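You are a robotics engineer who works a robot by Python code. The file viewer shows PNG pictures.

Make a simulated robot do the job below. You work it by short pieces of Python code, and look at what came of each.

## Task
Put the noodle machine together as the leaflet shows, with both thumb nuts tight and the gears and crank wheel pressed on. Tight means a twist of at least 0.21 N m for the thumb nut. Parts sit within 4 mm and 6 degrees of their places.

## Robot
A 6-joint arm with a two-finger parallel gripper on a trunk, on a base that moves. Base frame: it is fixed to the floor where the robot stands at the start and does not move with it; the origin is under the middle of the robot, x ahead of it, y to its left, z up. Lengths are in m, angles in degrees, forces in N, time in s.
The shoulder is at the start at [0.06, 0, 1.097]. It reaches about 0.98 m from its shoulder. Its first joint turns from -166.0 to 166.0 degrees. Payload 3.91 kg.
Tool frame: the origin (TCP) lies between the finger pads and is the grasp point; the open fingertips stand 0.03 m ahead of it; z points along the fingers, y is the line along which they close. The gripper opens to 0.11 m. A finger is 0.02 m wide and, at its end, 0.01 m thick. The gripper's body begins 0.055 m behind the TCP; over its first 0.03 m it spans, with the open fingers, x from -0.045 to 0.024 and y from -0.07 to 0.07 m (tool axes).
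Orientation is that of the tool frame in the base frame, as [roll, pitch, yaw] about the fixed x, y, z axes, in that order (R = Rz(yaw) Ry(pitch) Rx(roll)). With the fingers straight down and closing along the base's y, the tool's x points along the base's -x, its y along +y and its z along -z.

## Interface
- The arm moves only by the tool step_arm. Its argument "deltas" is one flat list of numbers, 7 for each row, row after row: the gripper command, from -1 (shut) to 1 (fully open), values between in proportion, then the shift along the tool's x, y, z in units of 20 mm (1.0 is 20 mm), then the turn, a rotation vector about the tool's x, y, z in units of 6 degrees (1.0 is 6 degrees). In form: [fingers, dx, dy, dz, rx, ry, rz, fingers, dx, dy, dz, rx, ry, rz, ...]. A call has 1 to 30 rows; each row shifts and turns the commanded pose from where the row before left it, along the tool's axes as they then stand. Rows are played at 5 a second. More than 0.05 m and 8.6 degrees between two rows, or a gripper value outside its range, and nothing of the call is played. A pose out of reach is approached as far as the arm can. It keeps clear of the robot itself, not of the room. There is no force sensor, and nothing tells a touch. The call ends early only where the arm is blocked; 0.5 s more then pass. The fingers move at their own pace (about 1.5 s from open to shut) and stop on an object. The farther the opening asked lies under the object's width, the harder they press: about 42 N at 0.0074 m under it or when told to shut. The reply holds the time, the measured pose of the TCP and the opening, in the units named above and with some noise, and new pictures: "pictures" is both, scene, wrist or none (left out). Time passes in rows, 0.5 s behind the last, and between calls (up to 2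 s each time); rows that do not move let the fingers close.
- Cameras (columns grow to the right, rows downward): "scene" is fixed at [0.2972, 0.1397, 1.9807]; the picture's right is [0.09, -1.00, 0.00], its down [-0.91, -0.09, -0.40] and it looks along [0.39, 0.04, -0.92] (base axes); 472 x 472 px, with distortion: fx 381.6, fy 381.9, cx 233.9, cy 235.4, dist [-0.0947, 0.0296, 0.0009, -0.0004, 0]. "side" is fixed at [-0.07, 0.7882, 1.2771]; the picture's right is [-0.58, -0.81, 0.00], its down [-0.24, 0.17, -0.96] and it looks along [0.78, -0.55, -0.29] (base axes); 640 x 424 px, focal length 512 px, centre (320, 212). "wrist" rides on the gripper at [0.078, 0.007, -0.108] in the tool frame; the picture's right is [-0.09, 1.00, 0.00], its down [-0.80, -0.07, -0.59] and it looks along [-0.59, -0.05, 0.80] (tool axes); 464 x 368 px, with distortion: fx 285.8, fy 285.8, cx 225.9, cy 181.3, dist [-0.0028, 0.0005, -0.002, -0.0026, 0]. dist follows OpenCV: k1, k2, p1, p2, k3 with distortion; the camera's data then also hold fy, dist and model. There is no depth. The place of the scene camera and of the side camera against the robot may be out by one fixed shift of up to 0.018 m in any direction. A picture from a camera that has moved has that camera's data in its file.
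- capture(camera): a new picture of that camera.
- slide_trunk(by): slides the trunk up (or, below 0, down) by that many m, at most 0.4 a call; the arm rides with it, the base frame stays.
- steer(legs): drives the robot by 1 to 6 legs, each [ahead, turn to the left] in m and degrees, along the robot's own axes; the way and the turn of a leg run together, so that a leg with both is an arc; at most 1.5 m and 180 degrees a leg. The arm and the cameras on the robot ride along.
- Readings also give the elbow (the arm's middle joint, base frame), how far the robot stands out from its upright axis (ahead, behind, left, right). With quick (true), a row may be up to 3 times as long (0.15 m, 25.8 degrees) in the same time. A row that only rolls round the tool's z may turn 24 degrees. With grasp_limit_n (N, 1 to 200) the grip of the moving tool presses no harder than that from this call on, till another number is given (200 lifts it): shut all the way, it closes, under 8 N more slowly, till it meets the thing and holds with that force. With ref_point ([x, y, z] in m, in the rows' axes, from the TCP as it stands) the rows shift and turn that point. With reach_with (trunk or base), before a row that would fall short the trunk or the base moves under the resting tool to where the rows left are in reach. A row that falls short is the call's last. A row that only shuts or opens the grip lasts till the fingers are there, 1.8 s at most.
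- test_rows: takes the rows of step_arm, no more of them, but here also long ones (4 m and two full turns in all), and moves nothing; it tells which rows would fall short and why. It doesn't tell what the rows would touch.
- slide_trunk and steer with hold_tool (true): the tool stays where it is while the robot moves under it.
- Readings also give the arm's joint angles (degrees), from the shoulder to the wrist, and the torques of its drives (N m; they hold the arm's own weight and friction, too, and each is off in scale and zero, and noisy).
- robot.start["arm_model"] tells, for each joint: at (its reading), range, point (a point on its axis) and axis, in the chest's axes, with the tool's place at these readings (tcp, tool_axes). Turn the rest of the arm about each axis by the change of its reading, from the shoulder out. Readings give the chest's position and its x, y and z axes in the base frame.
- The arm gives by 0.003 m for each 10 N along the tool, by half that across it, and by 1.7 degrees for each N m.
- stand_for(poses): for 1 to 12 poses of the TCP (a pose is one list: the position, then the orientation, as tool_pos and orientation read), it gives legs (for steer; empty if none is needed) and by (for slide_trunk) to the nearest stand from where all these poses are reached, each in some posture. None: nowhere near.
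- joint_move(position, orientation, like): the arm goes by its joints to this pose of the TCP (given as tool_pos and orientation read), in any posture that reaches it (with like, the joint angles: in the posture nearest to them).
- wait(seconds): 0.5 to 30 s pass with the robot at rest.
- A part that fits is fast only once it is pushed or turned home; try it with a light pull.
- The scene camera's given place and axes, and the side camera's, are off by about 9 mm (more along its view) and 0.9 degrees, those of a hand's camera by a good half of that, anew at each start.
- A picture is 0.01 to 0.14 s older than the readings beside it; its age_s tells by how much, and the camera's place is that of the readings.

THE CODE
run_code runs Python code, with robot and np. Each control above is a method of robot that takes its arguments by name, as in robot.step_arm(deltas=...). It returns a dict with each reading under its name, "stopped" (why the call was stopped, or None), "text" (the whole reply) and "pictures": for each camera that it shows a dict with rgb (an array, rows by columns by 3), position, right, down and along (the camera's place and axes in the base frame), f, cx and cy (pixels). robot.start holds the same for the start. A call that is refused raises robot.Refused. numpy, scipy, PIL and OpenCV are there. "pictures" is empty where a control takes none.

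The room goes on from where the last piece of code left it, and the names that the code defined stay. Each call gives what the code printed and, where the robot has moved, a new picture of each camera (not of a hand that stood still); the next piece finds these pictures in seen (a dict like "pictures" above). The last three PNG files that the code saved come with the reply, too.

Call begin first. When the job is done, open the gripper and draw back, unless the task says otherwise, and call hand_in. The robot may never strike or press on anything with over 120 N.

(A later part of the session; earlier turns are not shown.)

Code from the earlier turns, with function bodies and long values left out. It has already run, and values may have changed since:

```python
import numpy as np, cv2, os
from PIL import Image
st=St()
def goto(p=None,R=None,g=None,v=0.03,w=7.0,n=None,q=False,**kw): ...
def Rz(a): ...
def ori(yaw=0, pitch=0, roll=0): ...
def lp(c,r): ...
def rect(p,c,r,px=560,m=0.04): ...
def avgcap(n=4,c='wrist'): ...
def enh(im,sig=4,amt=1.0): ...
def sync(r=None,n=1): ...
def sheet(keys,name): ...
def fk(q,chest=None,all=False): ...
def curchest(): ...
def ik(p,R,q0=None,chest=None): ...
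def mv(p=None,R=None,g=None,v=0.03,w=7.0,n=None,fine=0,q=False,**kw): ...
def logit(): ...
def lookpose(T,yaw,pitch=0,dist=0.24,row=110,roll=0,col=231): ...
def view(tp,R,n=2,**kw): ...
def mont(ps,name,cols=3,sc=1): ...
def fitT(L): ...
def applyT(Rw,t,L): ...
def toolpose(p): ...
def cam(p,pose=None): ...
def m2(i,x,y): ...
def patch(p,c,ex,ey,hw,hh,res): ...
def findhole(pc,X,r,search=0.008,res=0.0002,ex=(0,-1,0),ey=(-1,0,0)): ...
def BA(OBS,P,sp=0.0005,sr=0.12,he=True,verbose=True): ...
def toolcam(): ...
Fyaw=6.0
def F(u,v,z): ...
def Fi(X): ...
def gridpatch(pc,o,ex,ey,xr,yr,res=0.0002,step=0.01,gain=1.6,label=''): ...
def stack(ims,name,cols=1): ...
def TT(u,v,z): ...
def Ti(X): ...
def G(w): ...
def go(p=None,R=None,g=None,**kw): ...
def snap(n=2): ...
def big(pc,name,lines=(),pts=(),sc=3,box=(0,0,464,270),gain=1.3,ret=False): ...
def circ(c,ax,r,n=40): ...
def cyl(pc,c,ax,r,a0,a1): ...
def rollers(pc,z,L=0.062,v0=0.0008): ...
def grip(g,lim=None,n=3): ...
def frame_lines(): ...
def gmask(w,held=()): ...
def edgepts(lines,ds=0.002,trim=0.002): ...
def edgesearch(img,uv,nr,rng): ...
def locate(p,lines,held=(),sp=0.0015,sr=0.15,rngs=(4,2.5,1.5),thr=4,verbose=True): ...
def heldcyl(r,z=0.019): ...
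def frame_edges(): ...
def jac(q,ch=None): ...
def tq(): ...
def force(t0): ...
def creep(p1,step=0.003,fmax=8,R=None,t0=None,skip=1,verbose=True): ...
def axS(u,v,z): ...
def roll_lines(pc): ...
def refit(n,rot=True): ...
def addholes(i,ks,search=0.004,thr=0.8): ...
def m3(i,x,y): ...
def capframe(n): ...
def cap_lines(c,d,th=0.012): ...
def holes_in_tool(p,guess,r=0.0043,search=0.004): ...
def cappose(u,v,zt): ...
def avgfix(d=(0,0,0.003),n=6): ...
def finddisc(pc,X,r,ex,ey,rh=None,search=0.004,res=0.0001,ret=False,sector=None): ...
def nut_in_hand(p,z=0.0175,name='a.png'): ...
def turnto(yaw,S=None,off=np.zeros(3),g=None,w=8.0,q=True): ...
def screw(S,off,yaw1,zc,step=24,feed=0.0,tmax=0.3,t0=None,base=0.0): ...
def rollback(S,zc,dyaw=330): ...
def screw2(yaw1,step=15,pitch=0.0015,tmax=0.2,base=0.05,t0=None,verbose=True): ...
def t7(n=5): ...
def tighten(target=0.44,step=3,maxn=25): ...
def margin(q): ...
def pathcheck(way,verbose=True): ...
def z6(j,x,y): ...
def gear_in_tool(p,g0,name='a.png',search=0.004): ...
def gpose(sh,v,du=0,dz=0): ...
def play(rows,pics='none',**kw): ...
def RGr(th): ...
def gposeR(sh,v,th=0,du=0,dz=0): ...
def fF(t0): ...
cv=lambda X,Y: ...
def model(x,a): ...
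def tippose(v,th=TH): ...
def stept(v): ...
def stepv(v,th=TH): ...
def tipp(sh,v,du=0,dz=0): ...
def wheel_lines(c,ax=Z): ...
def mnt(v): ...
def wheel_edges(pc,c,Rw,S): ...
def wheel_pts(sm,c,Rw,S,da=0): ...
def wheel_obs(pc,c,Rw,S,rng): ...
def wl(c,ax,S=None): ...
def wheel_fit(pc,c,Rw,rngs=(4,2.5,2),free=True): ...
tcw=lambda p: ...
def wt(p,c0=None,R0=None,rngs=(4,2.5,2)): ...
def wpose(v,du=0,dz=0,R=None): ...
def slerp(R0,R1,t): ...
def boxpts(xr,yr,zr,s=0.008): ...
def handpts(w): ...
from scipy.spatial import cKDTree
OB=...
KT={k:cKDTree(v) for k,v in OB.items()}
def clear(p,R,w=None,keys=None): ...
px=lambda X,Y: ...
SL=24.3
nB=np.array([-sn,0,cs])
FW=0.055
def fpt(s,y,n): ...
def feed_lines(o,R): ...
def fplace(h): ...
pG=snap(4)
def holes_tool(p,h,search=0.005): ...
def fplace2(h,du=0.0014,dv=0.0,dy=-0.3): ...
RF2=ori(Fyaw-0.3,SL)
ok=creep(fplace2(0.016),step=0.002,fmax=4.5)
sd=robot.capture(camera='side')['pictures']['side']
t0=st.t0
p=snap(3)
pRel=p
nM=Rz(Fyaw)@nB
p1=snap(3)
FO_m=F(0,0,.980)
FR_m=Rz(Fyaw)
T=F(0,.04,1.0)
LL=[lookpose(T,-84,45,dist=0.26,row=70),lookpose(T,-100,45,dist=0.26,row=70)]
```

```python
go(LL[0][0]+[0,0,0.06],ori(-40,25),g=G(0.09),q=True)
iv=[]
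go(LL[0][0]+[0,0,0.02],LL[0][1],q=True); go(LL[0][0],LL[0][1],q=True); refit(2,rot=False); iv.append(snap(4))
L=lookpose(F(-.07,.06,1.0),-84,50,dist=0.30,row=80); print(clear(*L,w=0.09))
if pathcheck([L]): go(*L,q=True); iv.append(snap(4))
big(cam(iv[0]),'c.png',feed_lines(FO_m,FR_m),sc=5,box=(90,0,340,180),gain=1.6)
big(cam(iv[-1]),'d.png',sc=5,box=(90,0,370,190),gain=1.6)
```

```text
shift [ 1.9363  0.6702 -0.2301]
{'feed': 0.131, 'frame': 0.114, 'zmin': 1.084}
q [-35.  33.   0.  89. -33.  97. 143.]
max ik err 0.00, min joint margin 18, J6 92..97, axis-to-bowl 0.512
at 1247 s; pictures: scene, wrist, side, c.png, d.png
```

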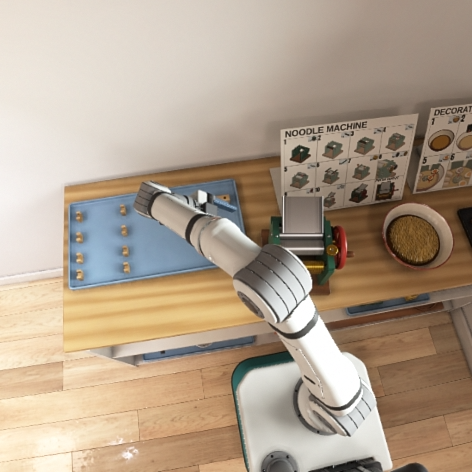

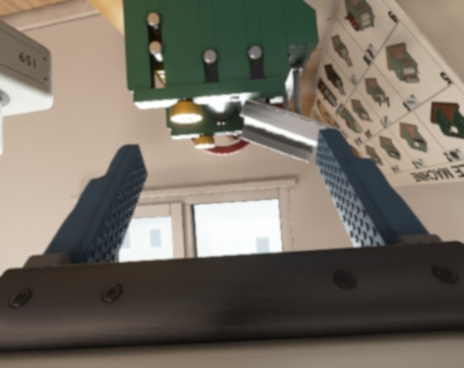

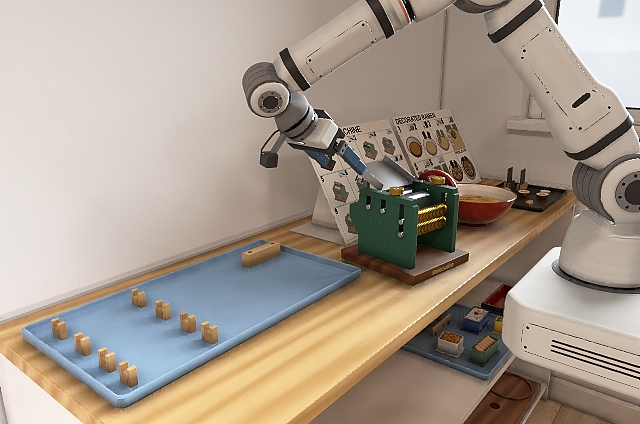

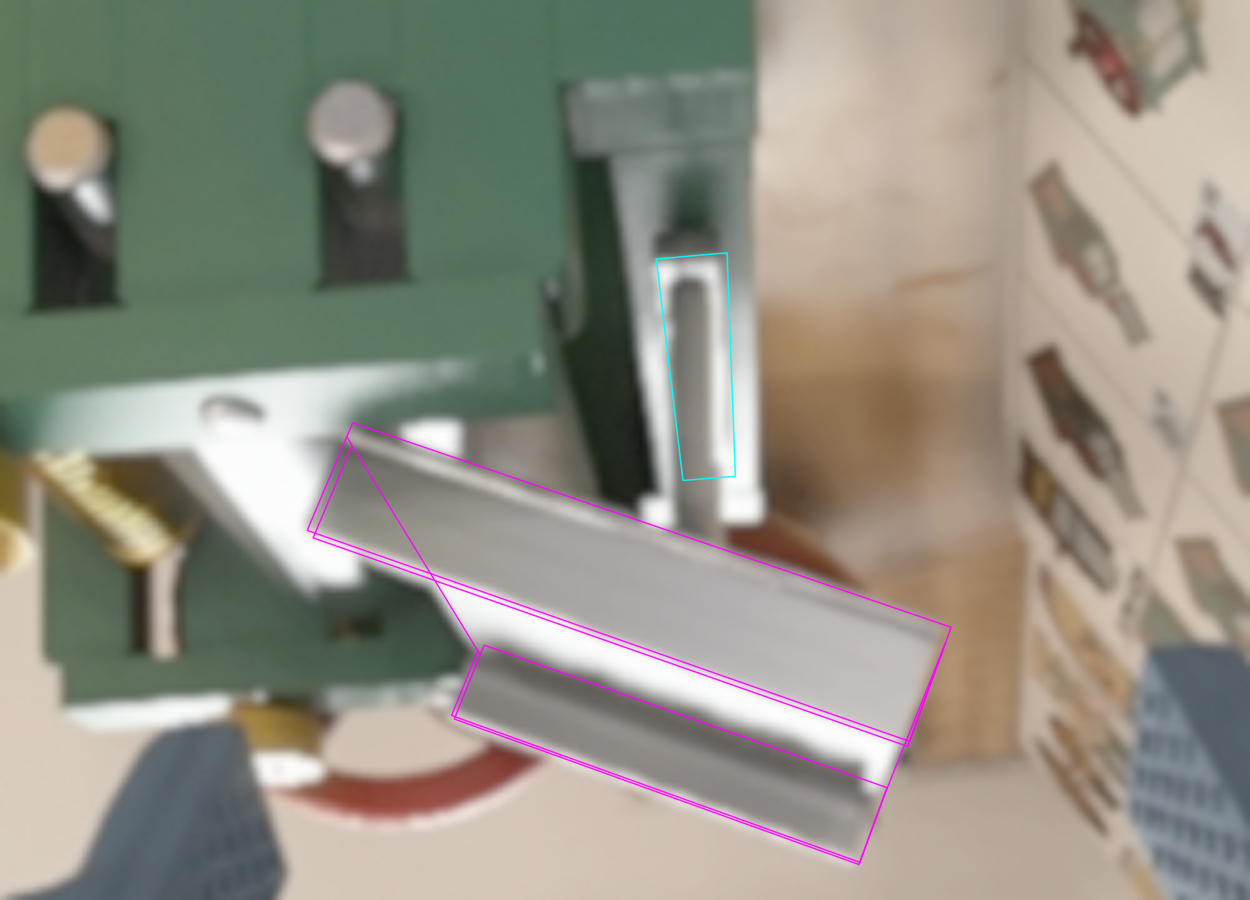

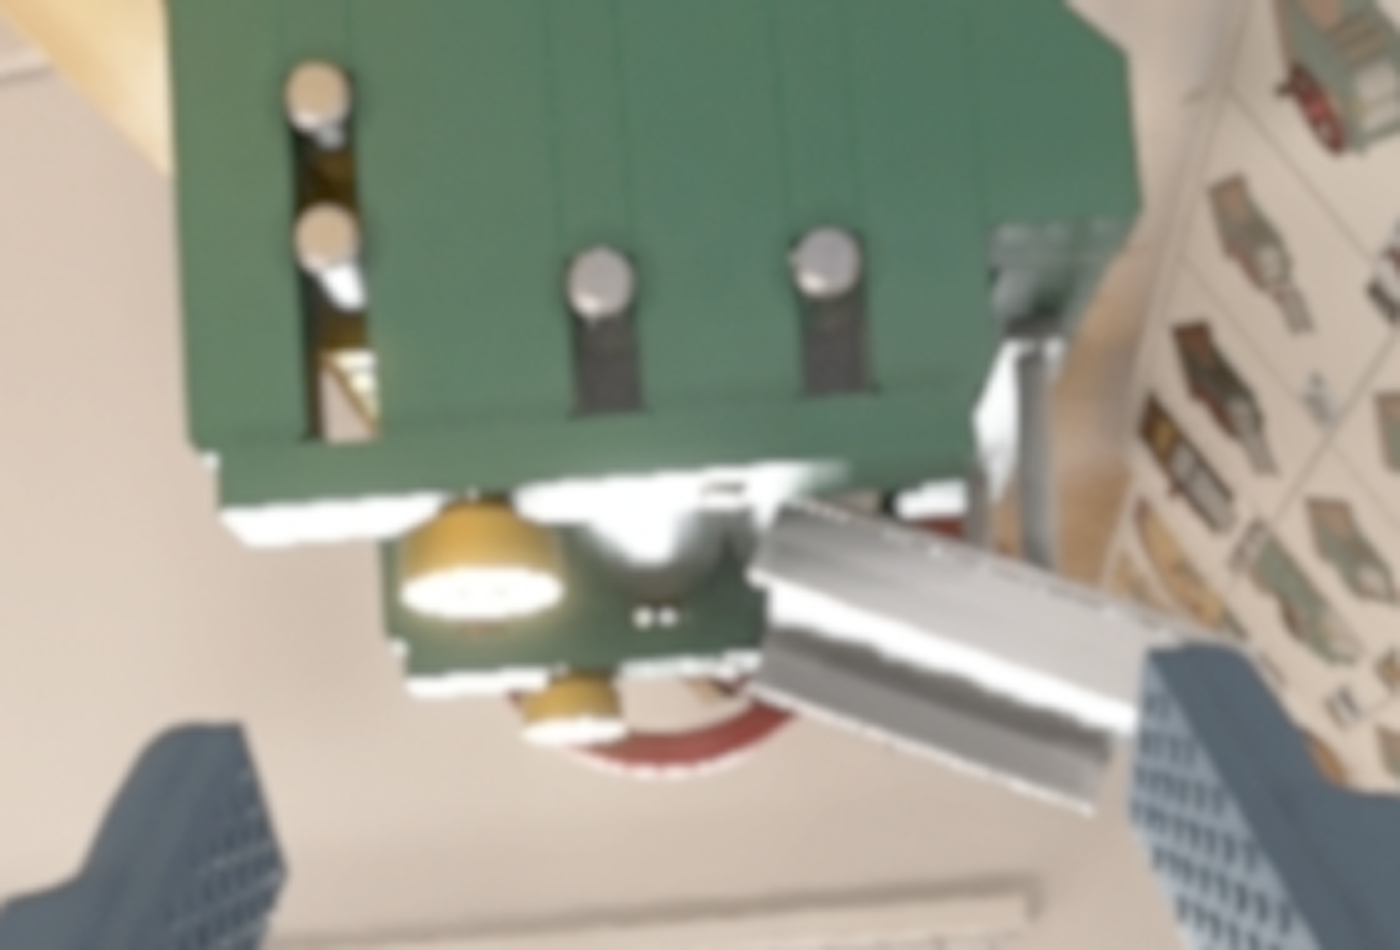

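```python
Lk=lookpose([0.92,-0.21,0.91],-5,15,dist=0.33,row=80); Lt=lookpose(F(-.07,-.02,1.0),6,-12,dist=0.33,row=80)
print(np.round(Lk[0],3),np.round(Lt[0],3),clear(*Lk,w=0.11),clear(*Lt,w=0.11))
way=[(st.p+[0,0,0.08],ori(-50,25)),(Lt[0]+[0,0,0.02],ori(6,0)),Lt]
if pathcheck(way+[(np.r_[Lk[0][:2],Lt[0][2]],Lk[1]),Lk]):
    for p_,R_ in way: go(p_,R_,g=1,q=True)
    pt=snap(4)
    go(np.r_[Lk[0][:2],Lt[0][2]],Lk[1],q=True); go(*Lk,q=True); pk=snap(5)
    a=big(cam(pt),None,sc=5,box=(110,0,350,190),gain=1.4,ret=True); Image.fromarray(a[::-1,::-1].copy()).save('c.png')
    a=big(cam(pk),None,sc=5,box=(100,0,380,170),gain=1.2,ret=True); Image.fromarray(a[::-1,::-1].copy()).save('d.png')
```

```text
[ 0.845 -0.207  1.112] [ 0.74  -0.019  1.214] {'feed': 0.1, 'frame': 0.089, 'zmin': 1.08} {'feed': 0.126, 'frame': 0.132, 'zmin': 1.182}
q [-32.  13.   0.  97. -26.  74. 106.]
q [ 7.  5.  0. 98.  0. 76.  3.]
q [ 7. 12.  0. 94.  1. 86.  2.]
q [29. 14.  0. 91.  2. 60. -9.]
q [ 29.  19.   0. 101.   3.  45. -10.]
max ik err 0.00, min joint margin 23, J6 45..92, axis-to-bowl 0.235
at 1255 s; pictures: scene, wrist, side, c.png, d.png
```

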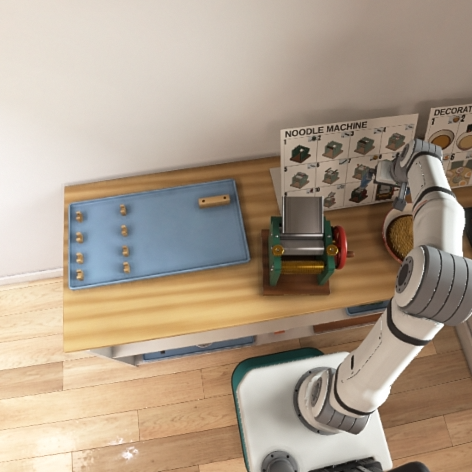

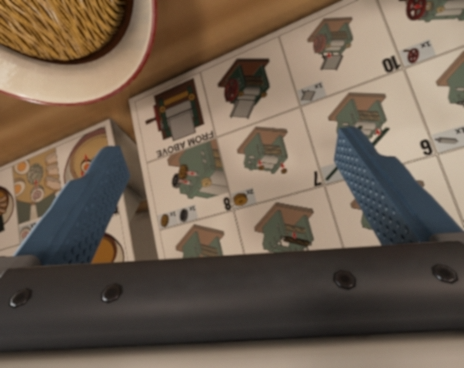

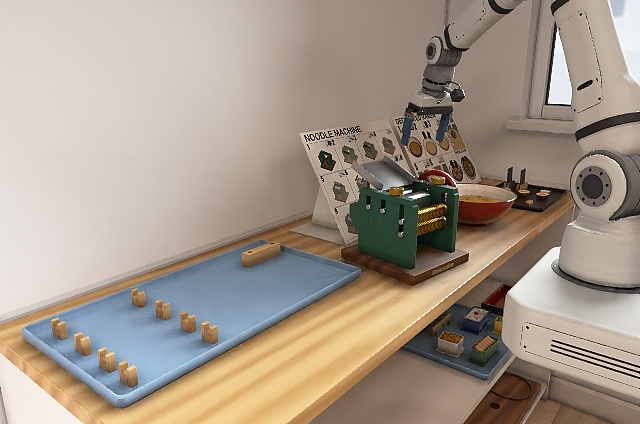

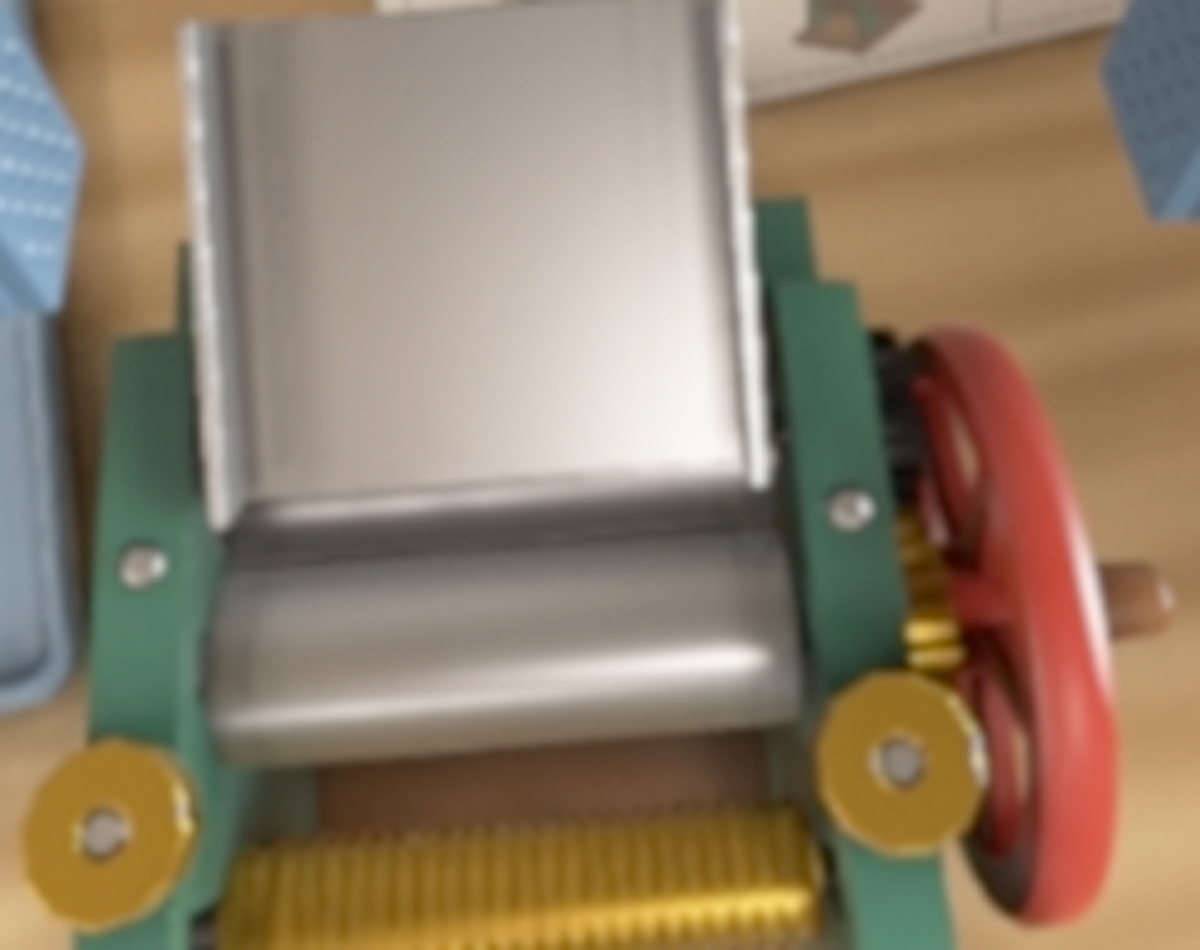

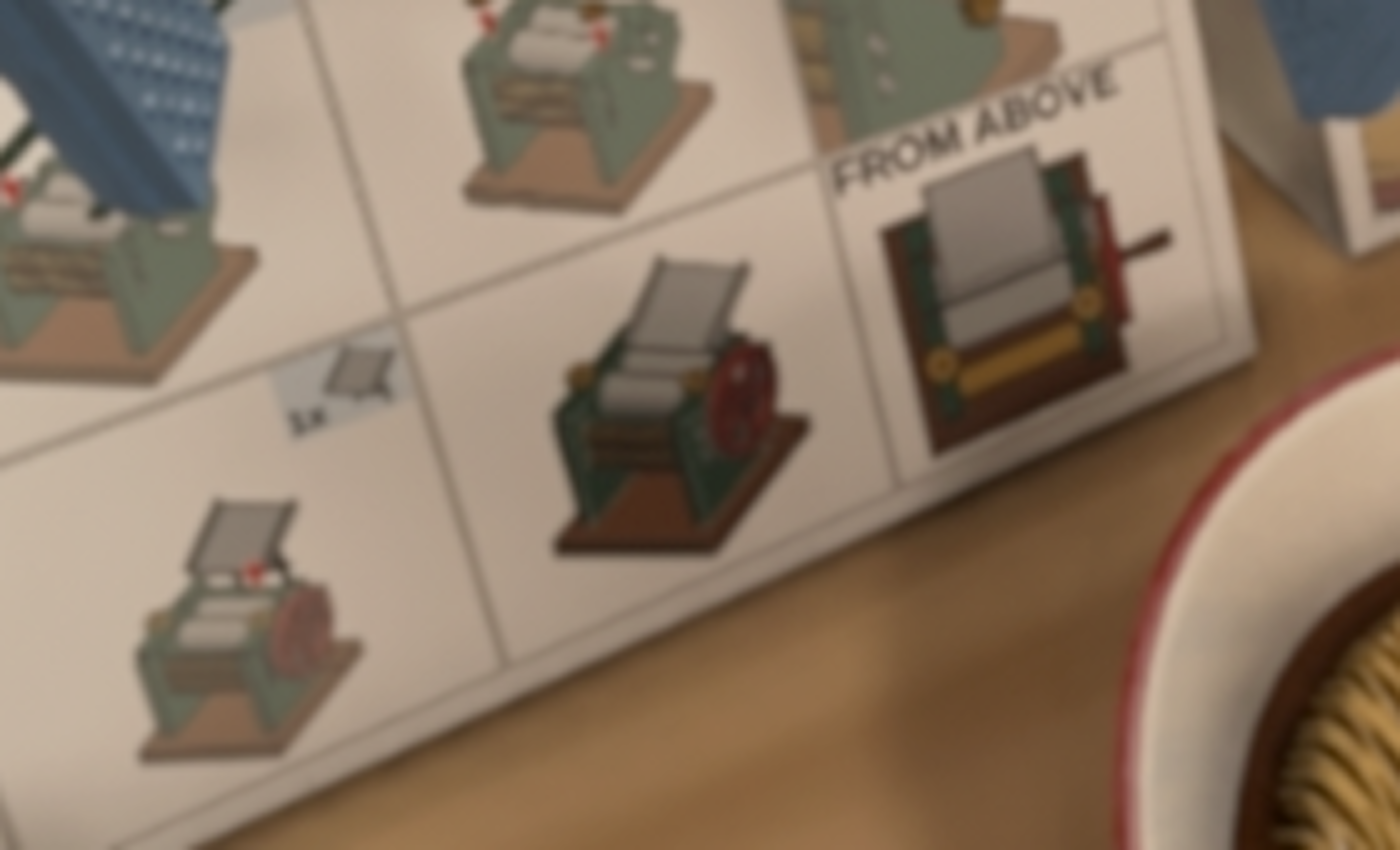

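```python
way=[(st.p+[-0.04,0,0.12],ori(0,5)),([0.62,-0.22,1.28],ori(0,0))]
if pathcheck(way):
    for p_,R_ in way: go(p_,R_,g=1,q=True)
r=robot.wait(seconds=3); print(r['text'])
sc1=robot.capture(camera='scene')['pictures']['scene']['rgb']; sd1=robot.capture(camera='side')['pictures']['side']['rgb']
s0=robot.start['pictures']; print(list(s0))
A=np.vstack([np.asarray(s0['scene']['rgb'])[90:320,40:472],np.asarray(sc1)[90:320,40:472]])
Image.fromarray(cv2.resize(A,None,fx=2.6,fy=2.6,interpolation=cv2.INTER_CUBIC)).save('c.png')
if 'side' in s0:
    B=np.vstack([np.asarray(s0['side']['rgb'])[100:300,220:600],np.asarray(sd1)[100:300,220:600]])
    Image.fromarray(cv2.resize(B,None,fx=3,fy=3,interpolation=cv2.INTER_CUBIC)).save('d.png')
```

```text
q [ 30.  13.   0.  88.   1.  73. -14.]
q [ 39.  -9.   0. 107.   0.  83. -23.]
max ik err 0.00, min joint margin 32, J6 52..83, axis-to-bowl 0.264
t: 1261.7
tool_pos: [0.6182, -0.2207, 1.2805]
orientation: [179.9, 0.1, -179.9]
width: 0.11
joint angles: [38.9, -9.5, 0.0, 106.8, 0.1, 82.6, -23.1]
joint torques: [0.19, -7.23, 0.24, -8.69, -0.09, -0.03, 0.02]
elbow: [0.2759, -0.0789, 1.4931]
trunk travel left (down, up): [-0.519, 0.091]
robot x, y, heading: [0.2429, -0.1037, 15.9]
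stands out: [0.382, 0.26, 0.263, 0.286]
chest position: [0.2448, -0.1038, 1.0933]
chest axes: [[0.9615, 0.2749, 0.0], [-0.2749, 0.9615, 0.0], [0.0, 0.0, 1.0]]
['scene', 'wrist', 'side']
at 1262 s; pictures: scene, wrist, side, c.png, d.png
```

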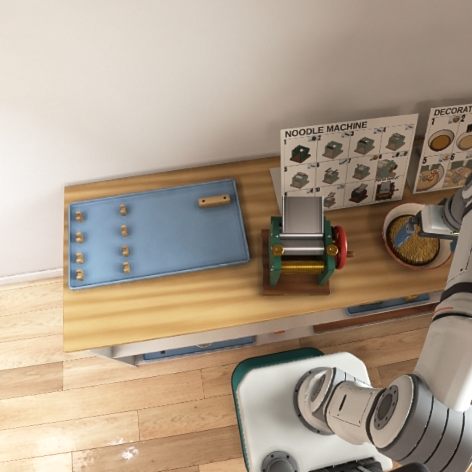

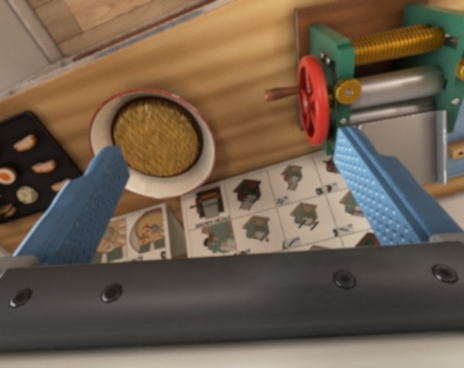

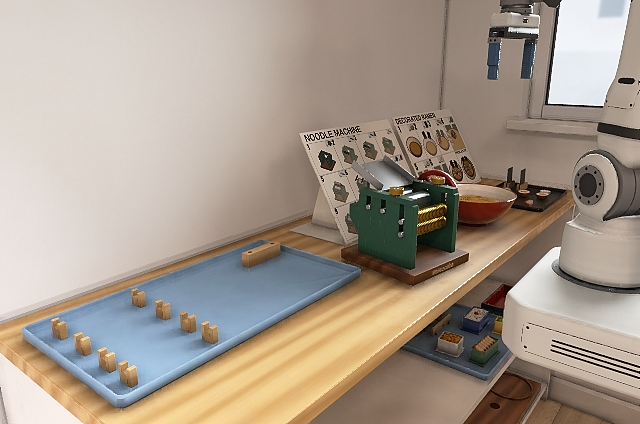

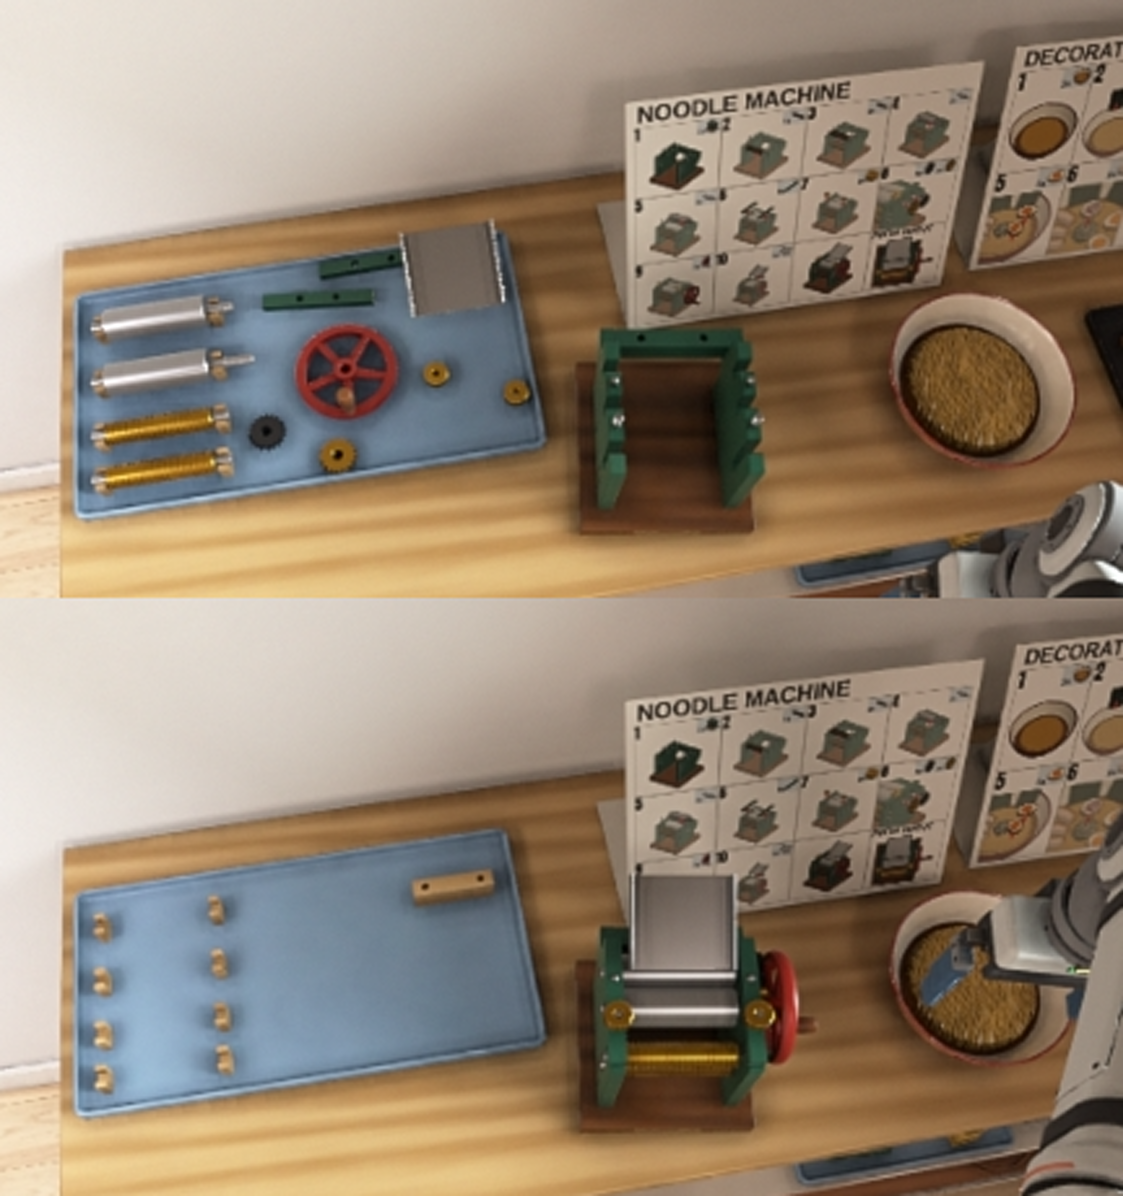

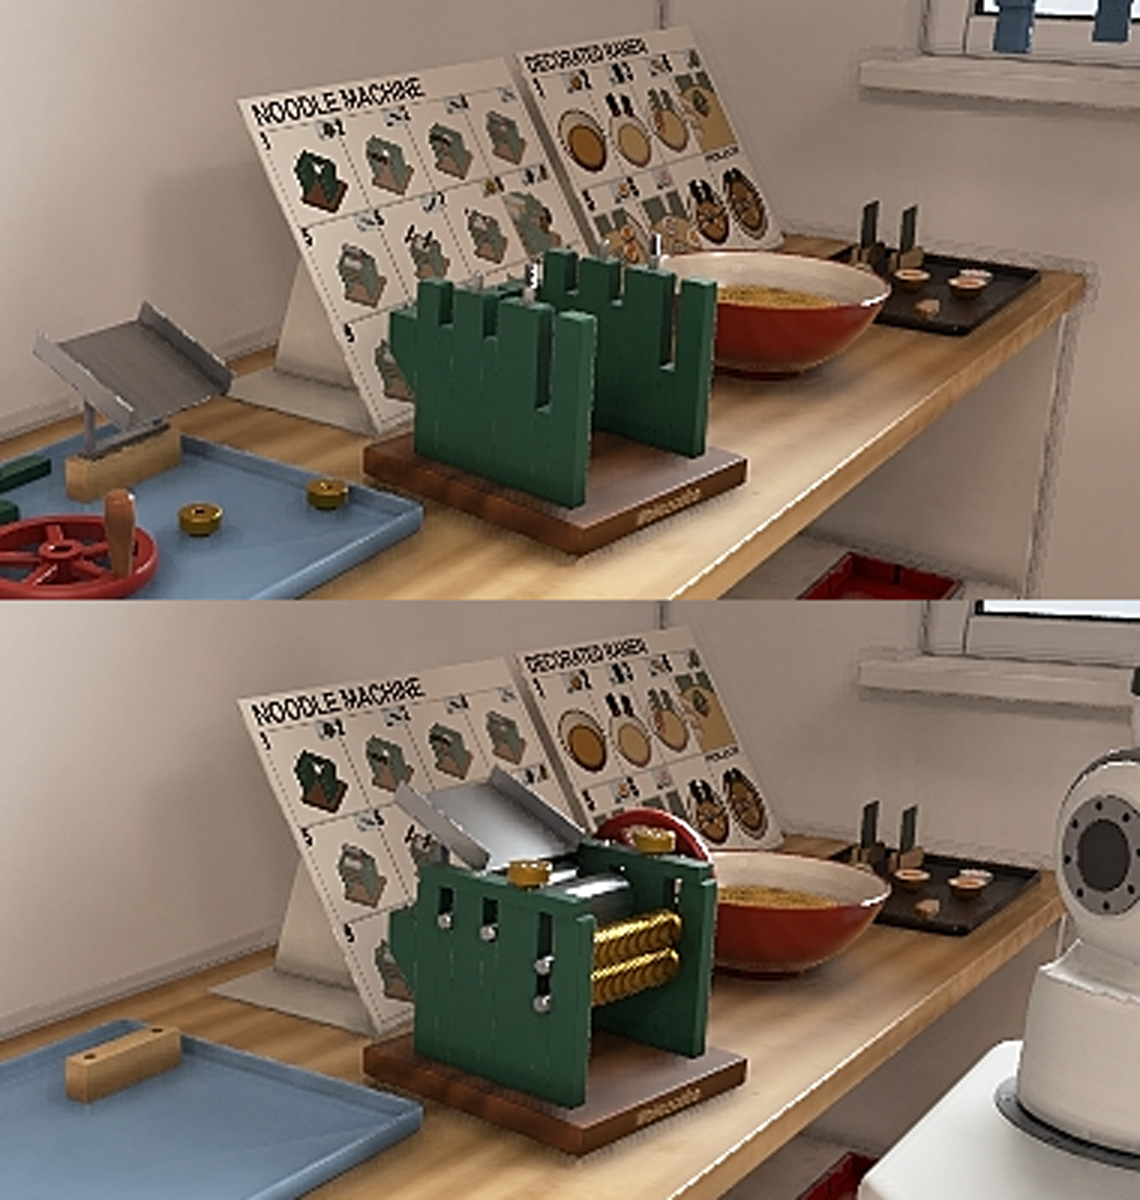

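Request:
hand_in()

```text
Handed in.
```

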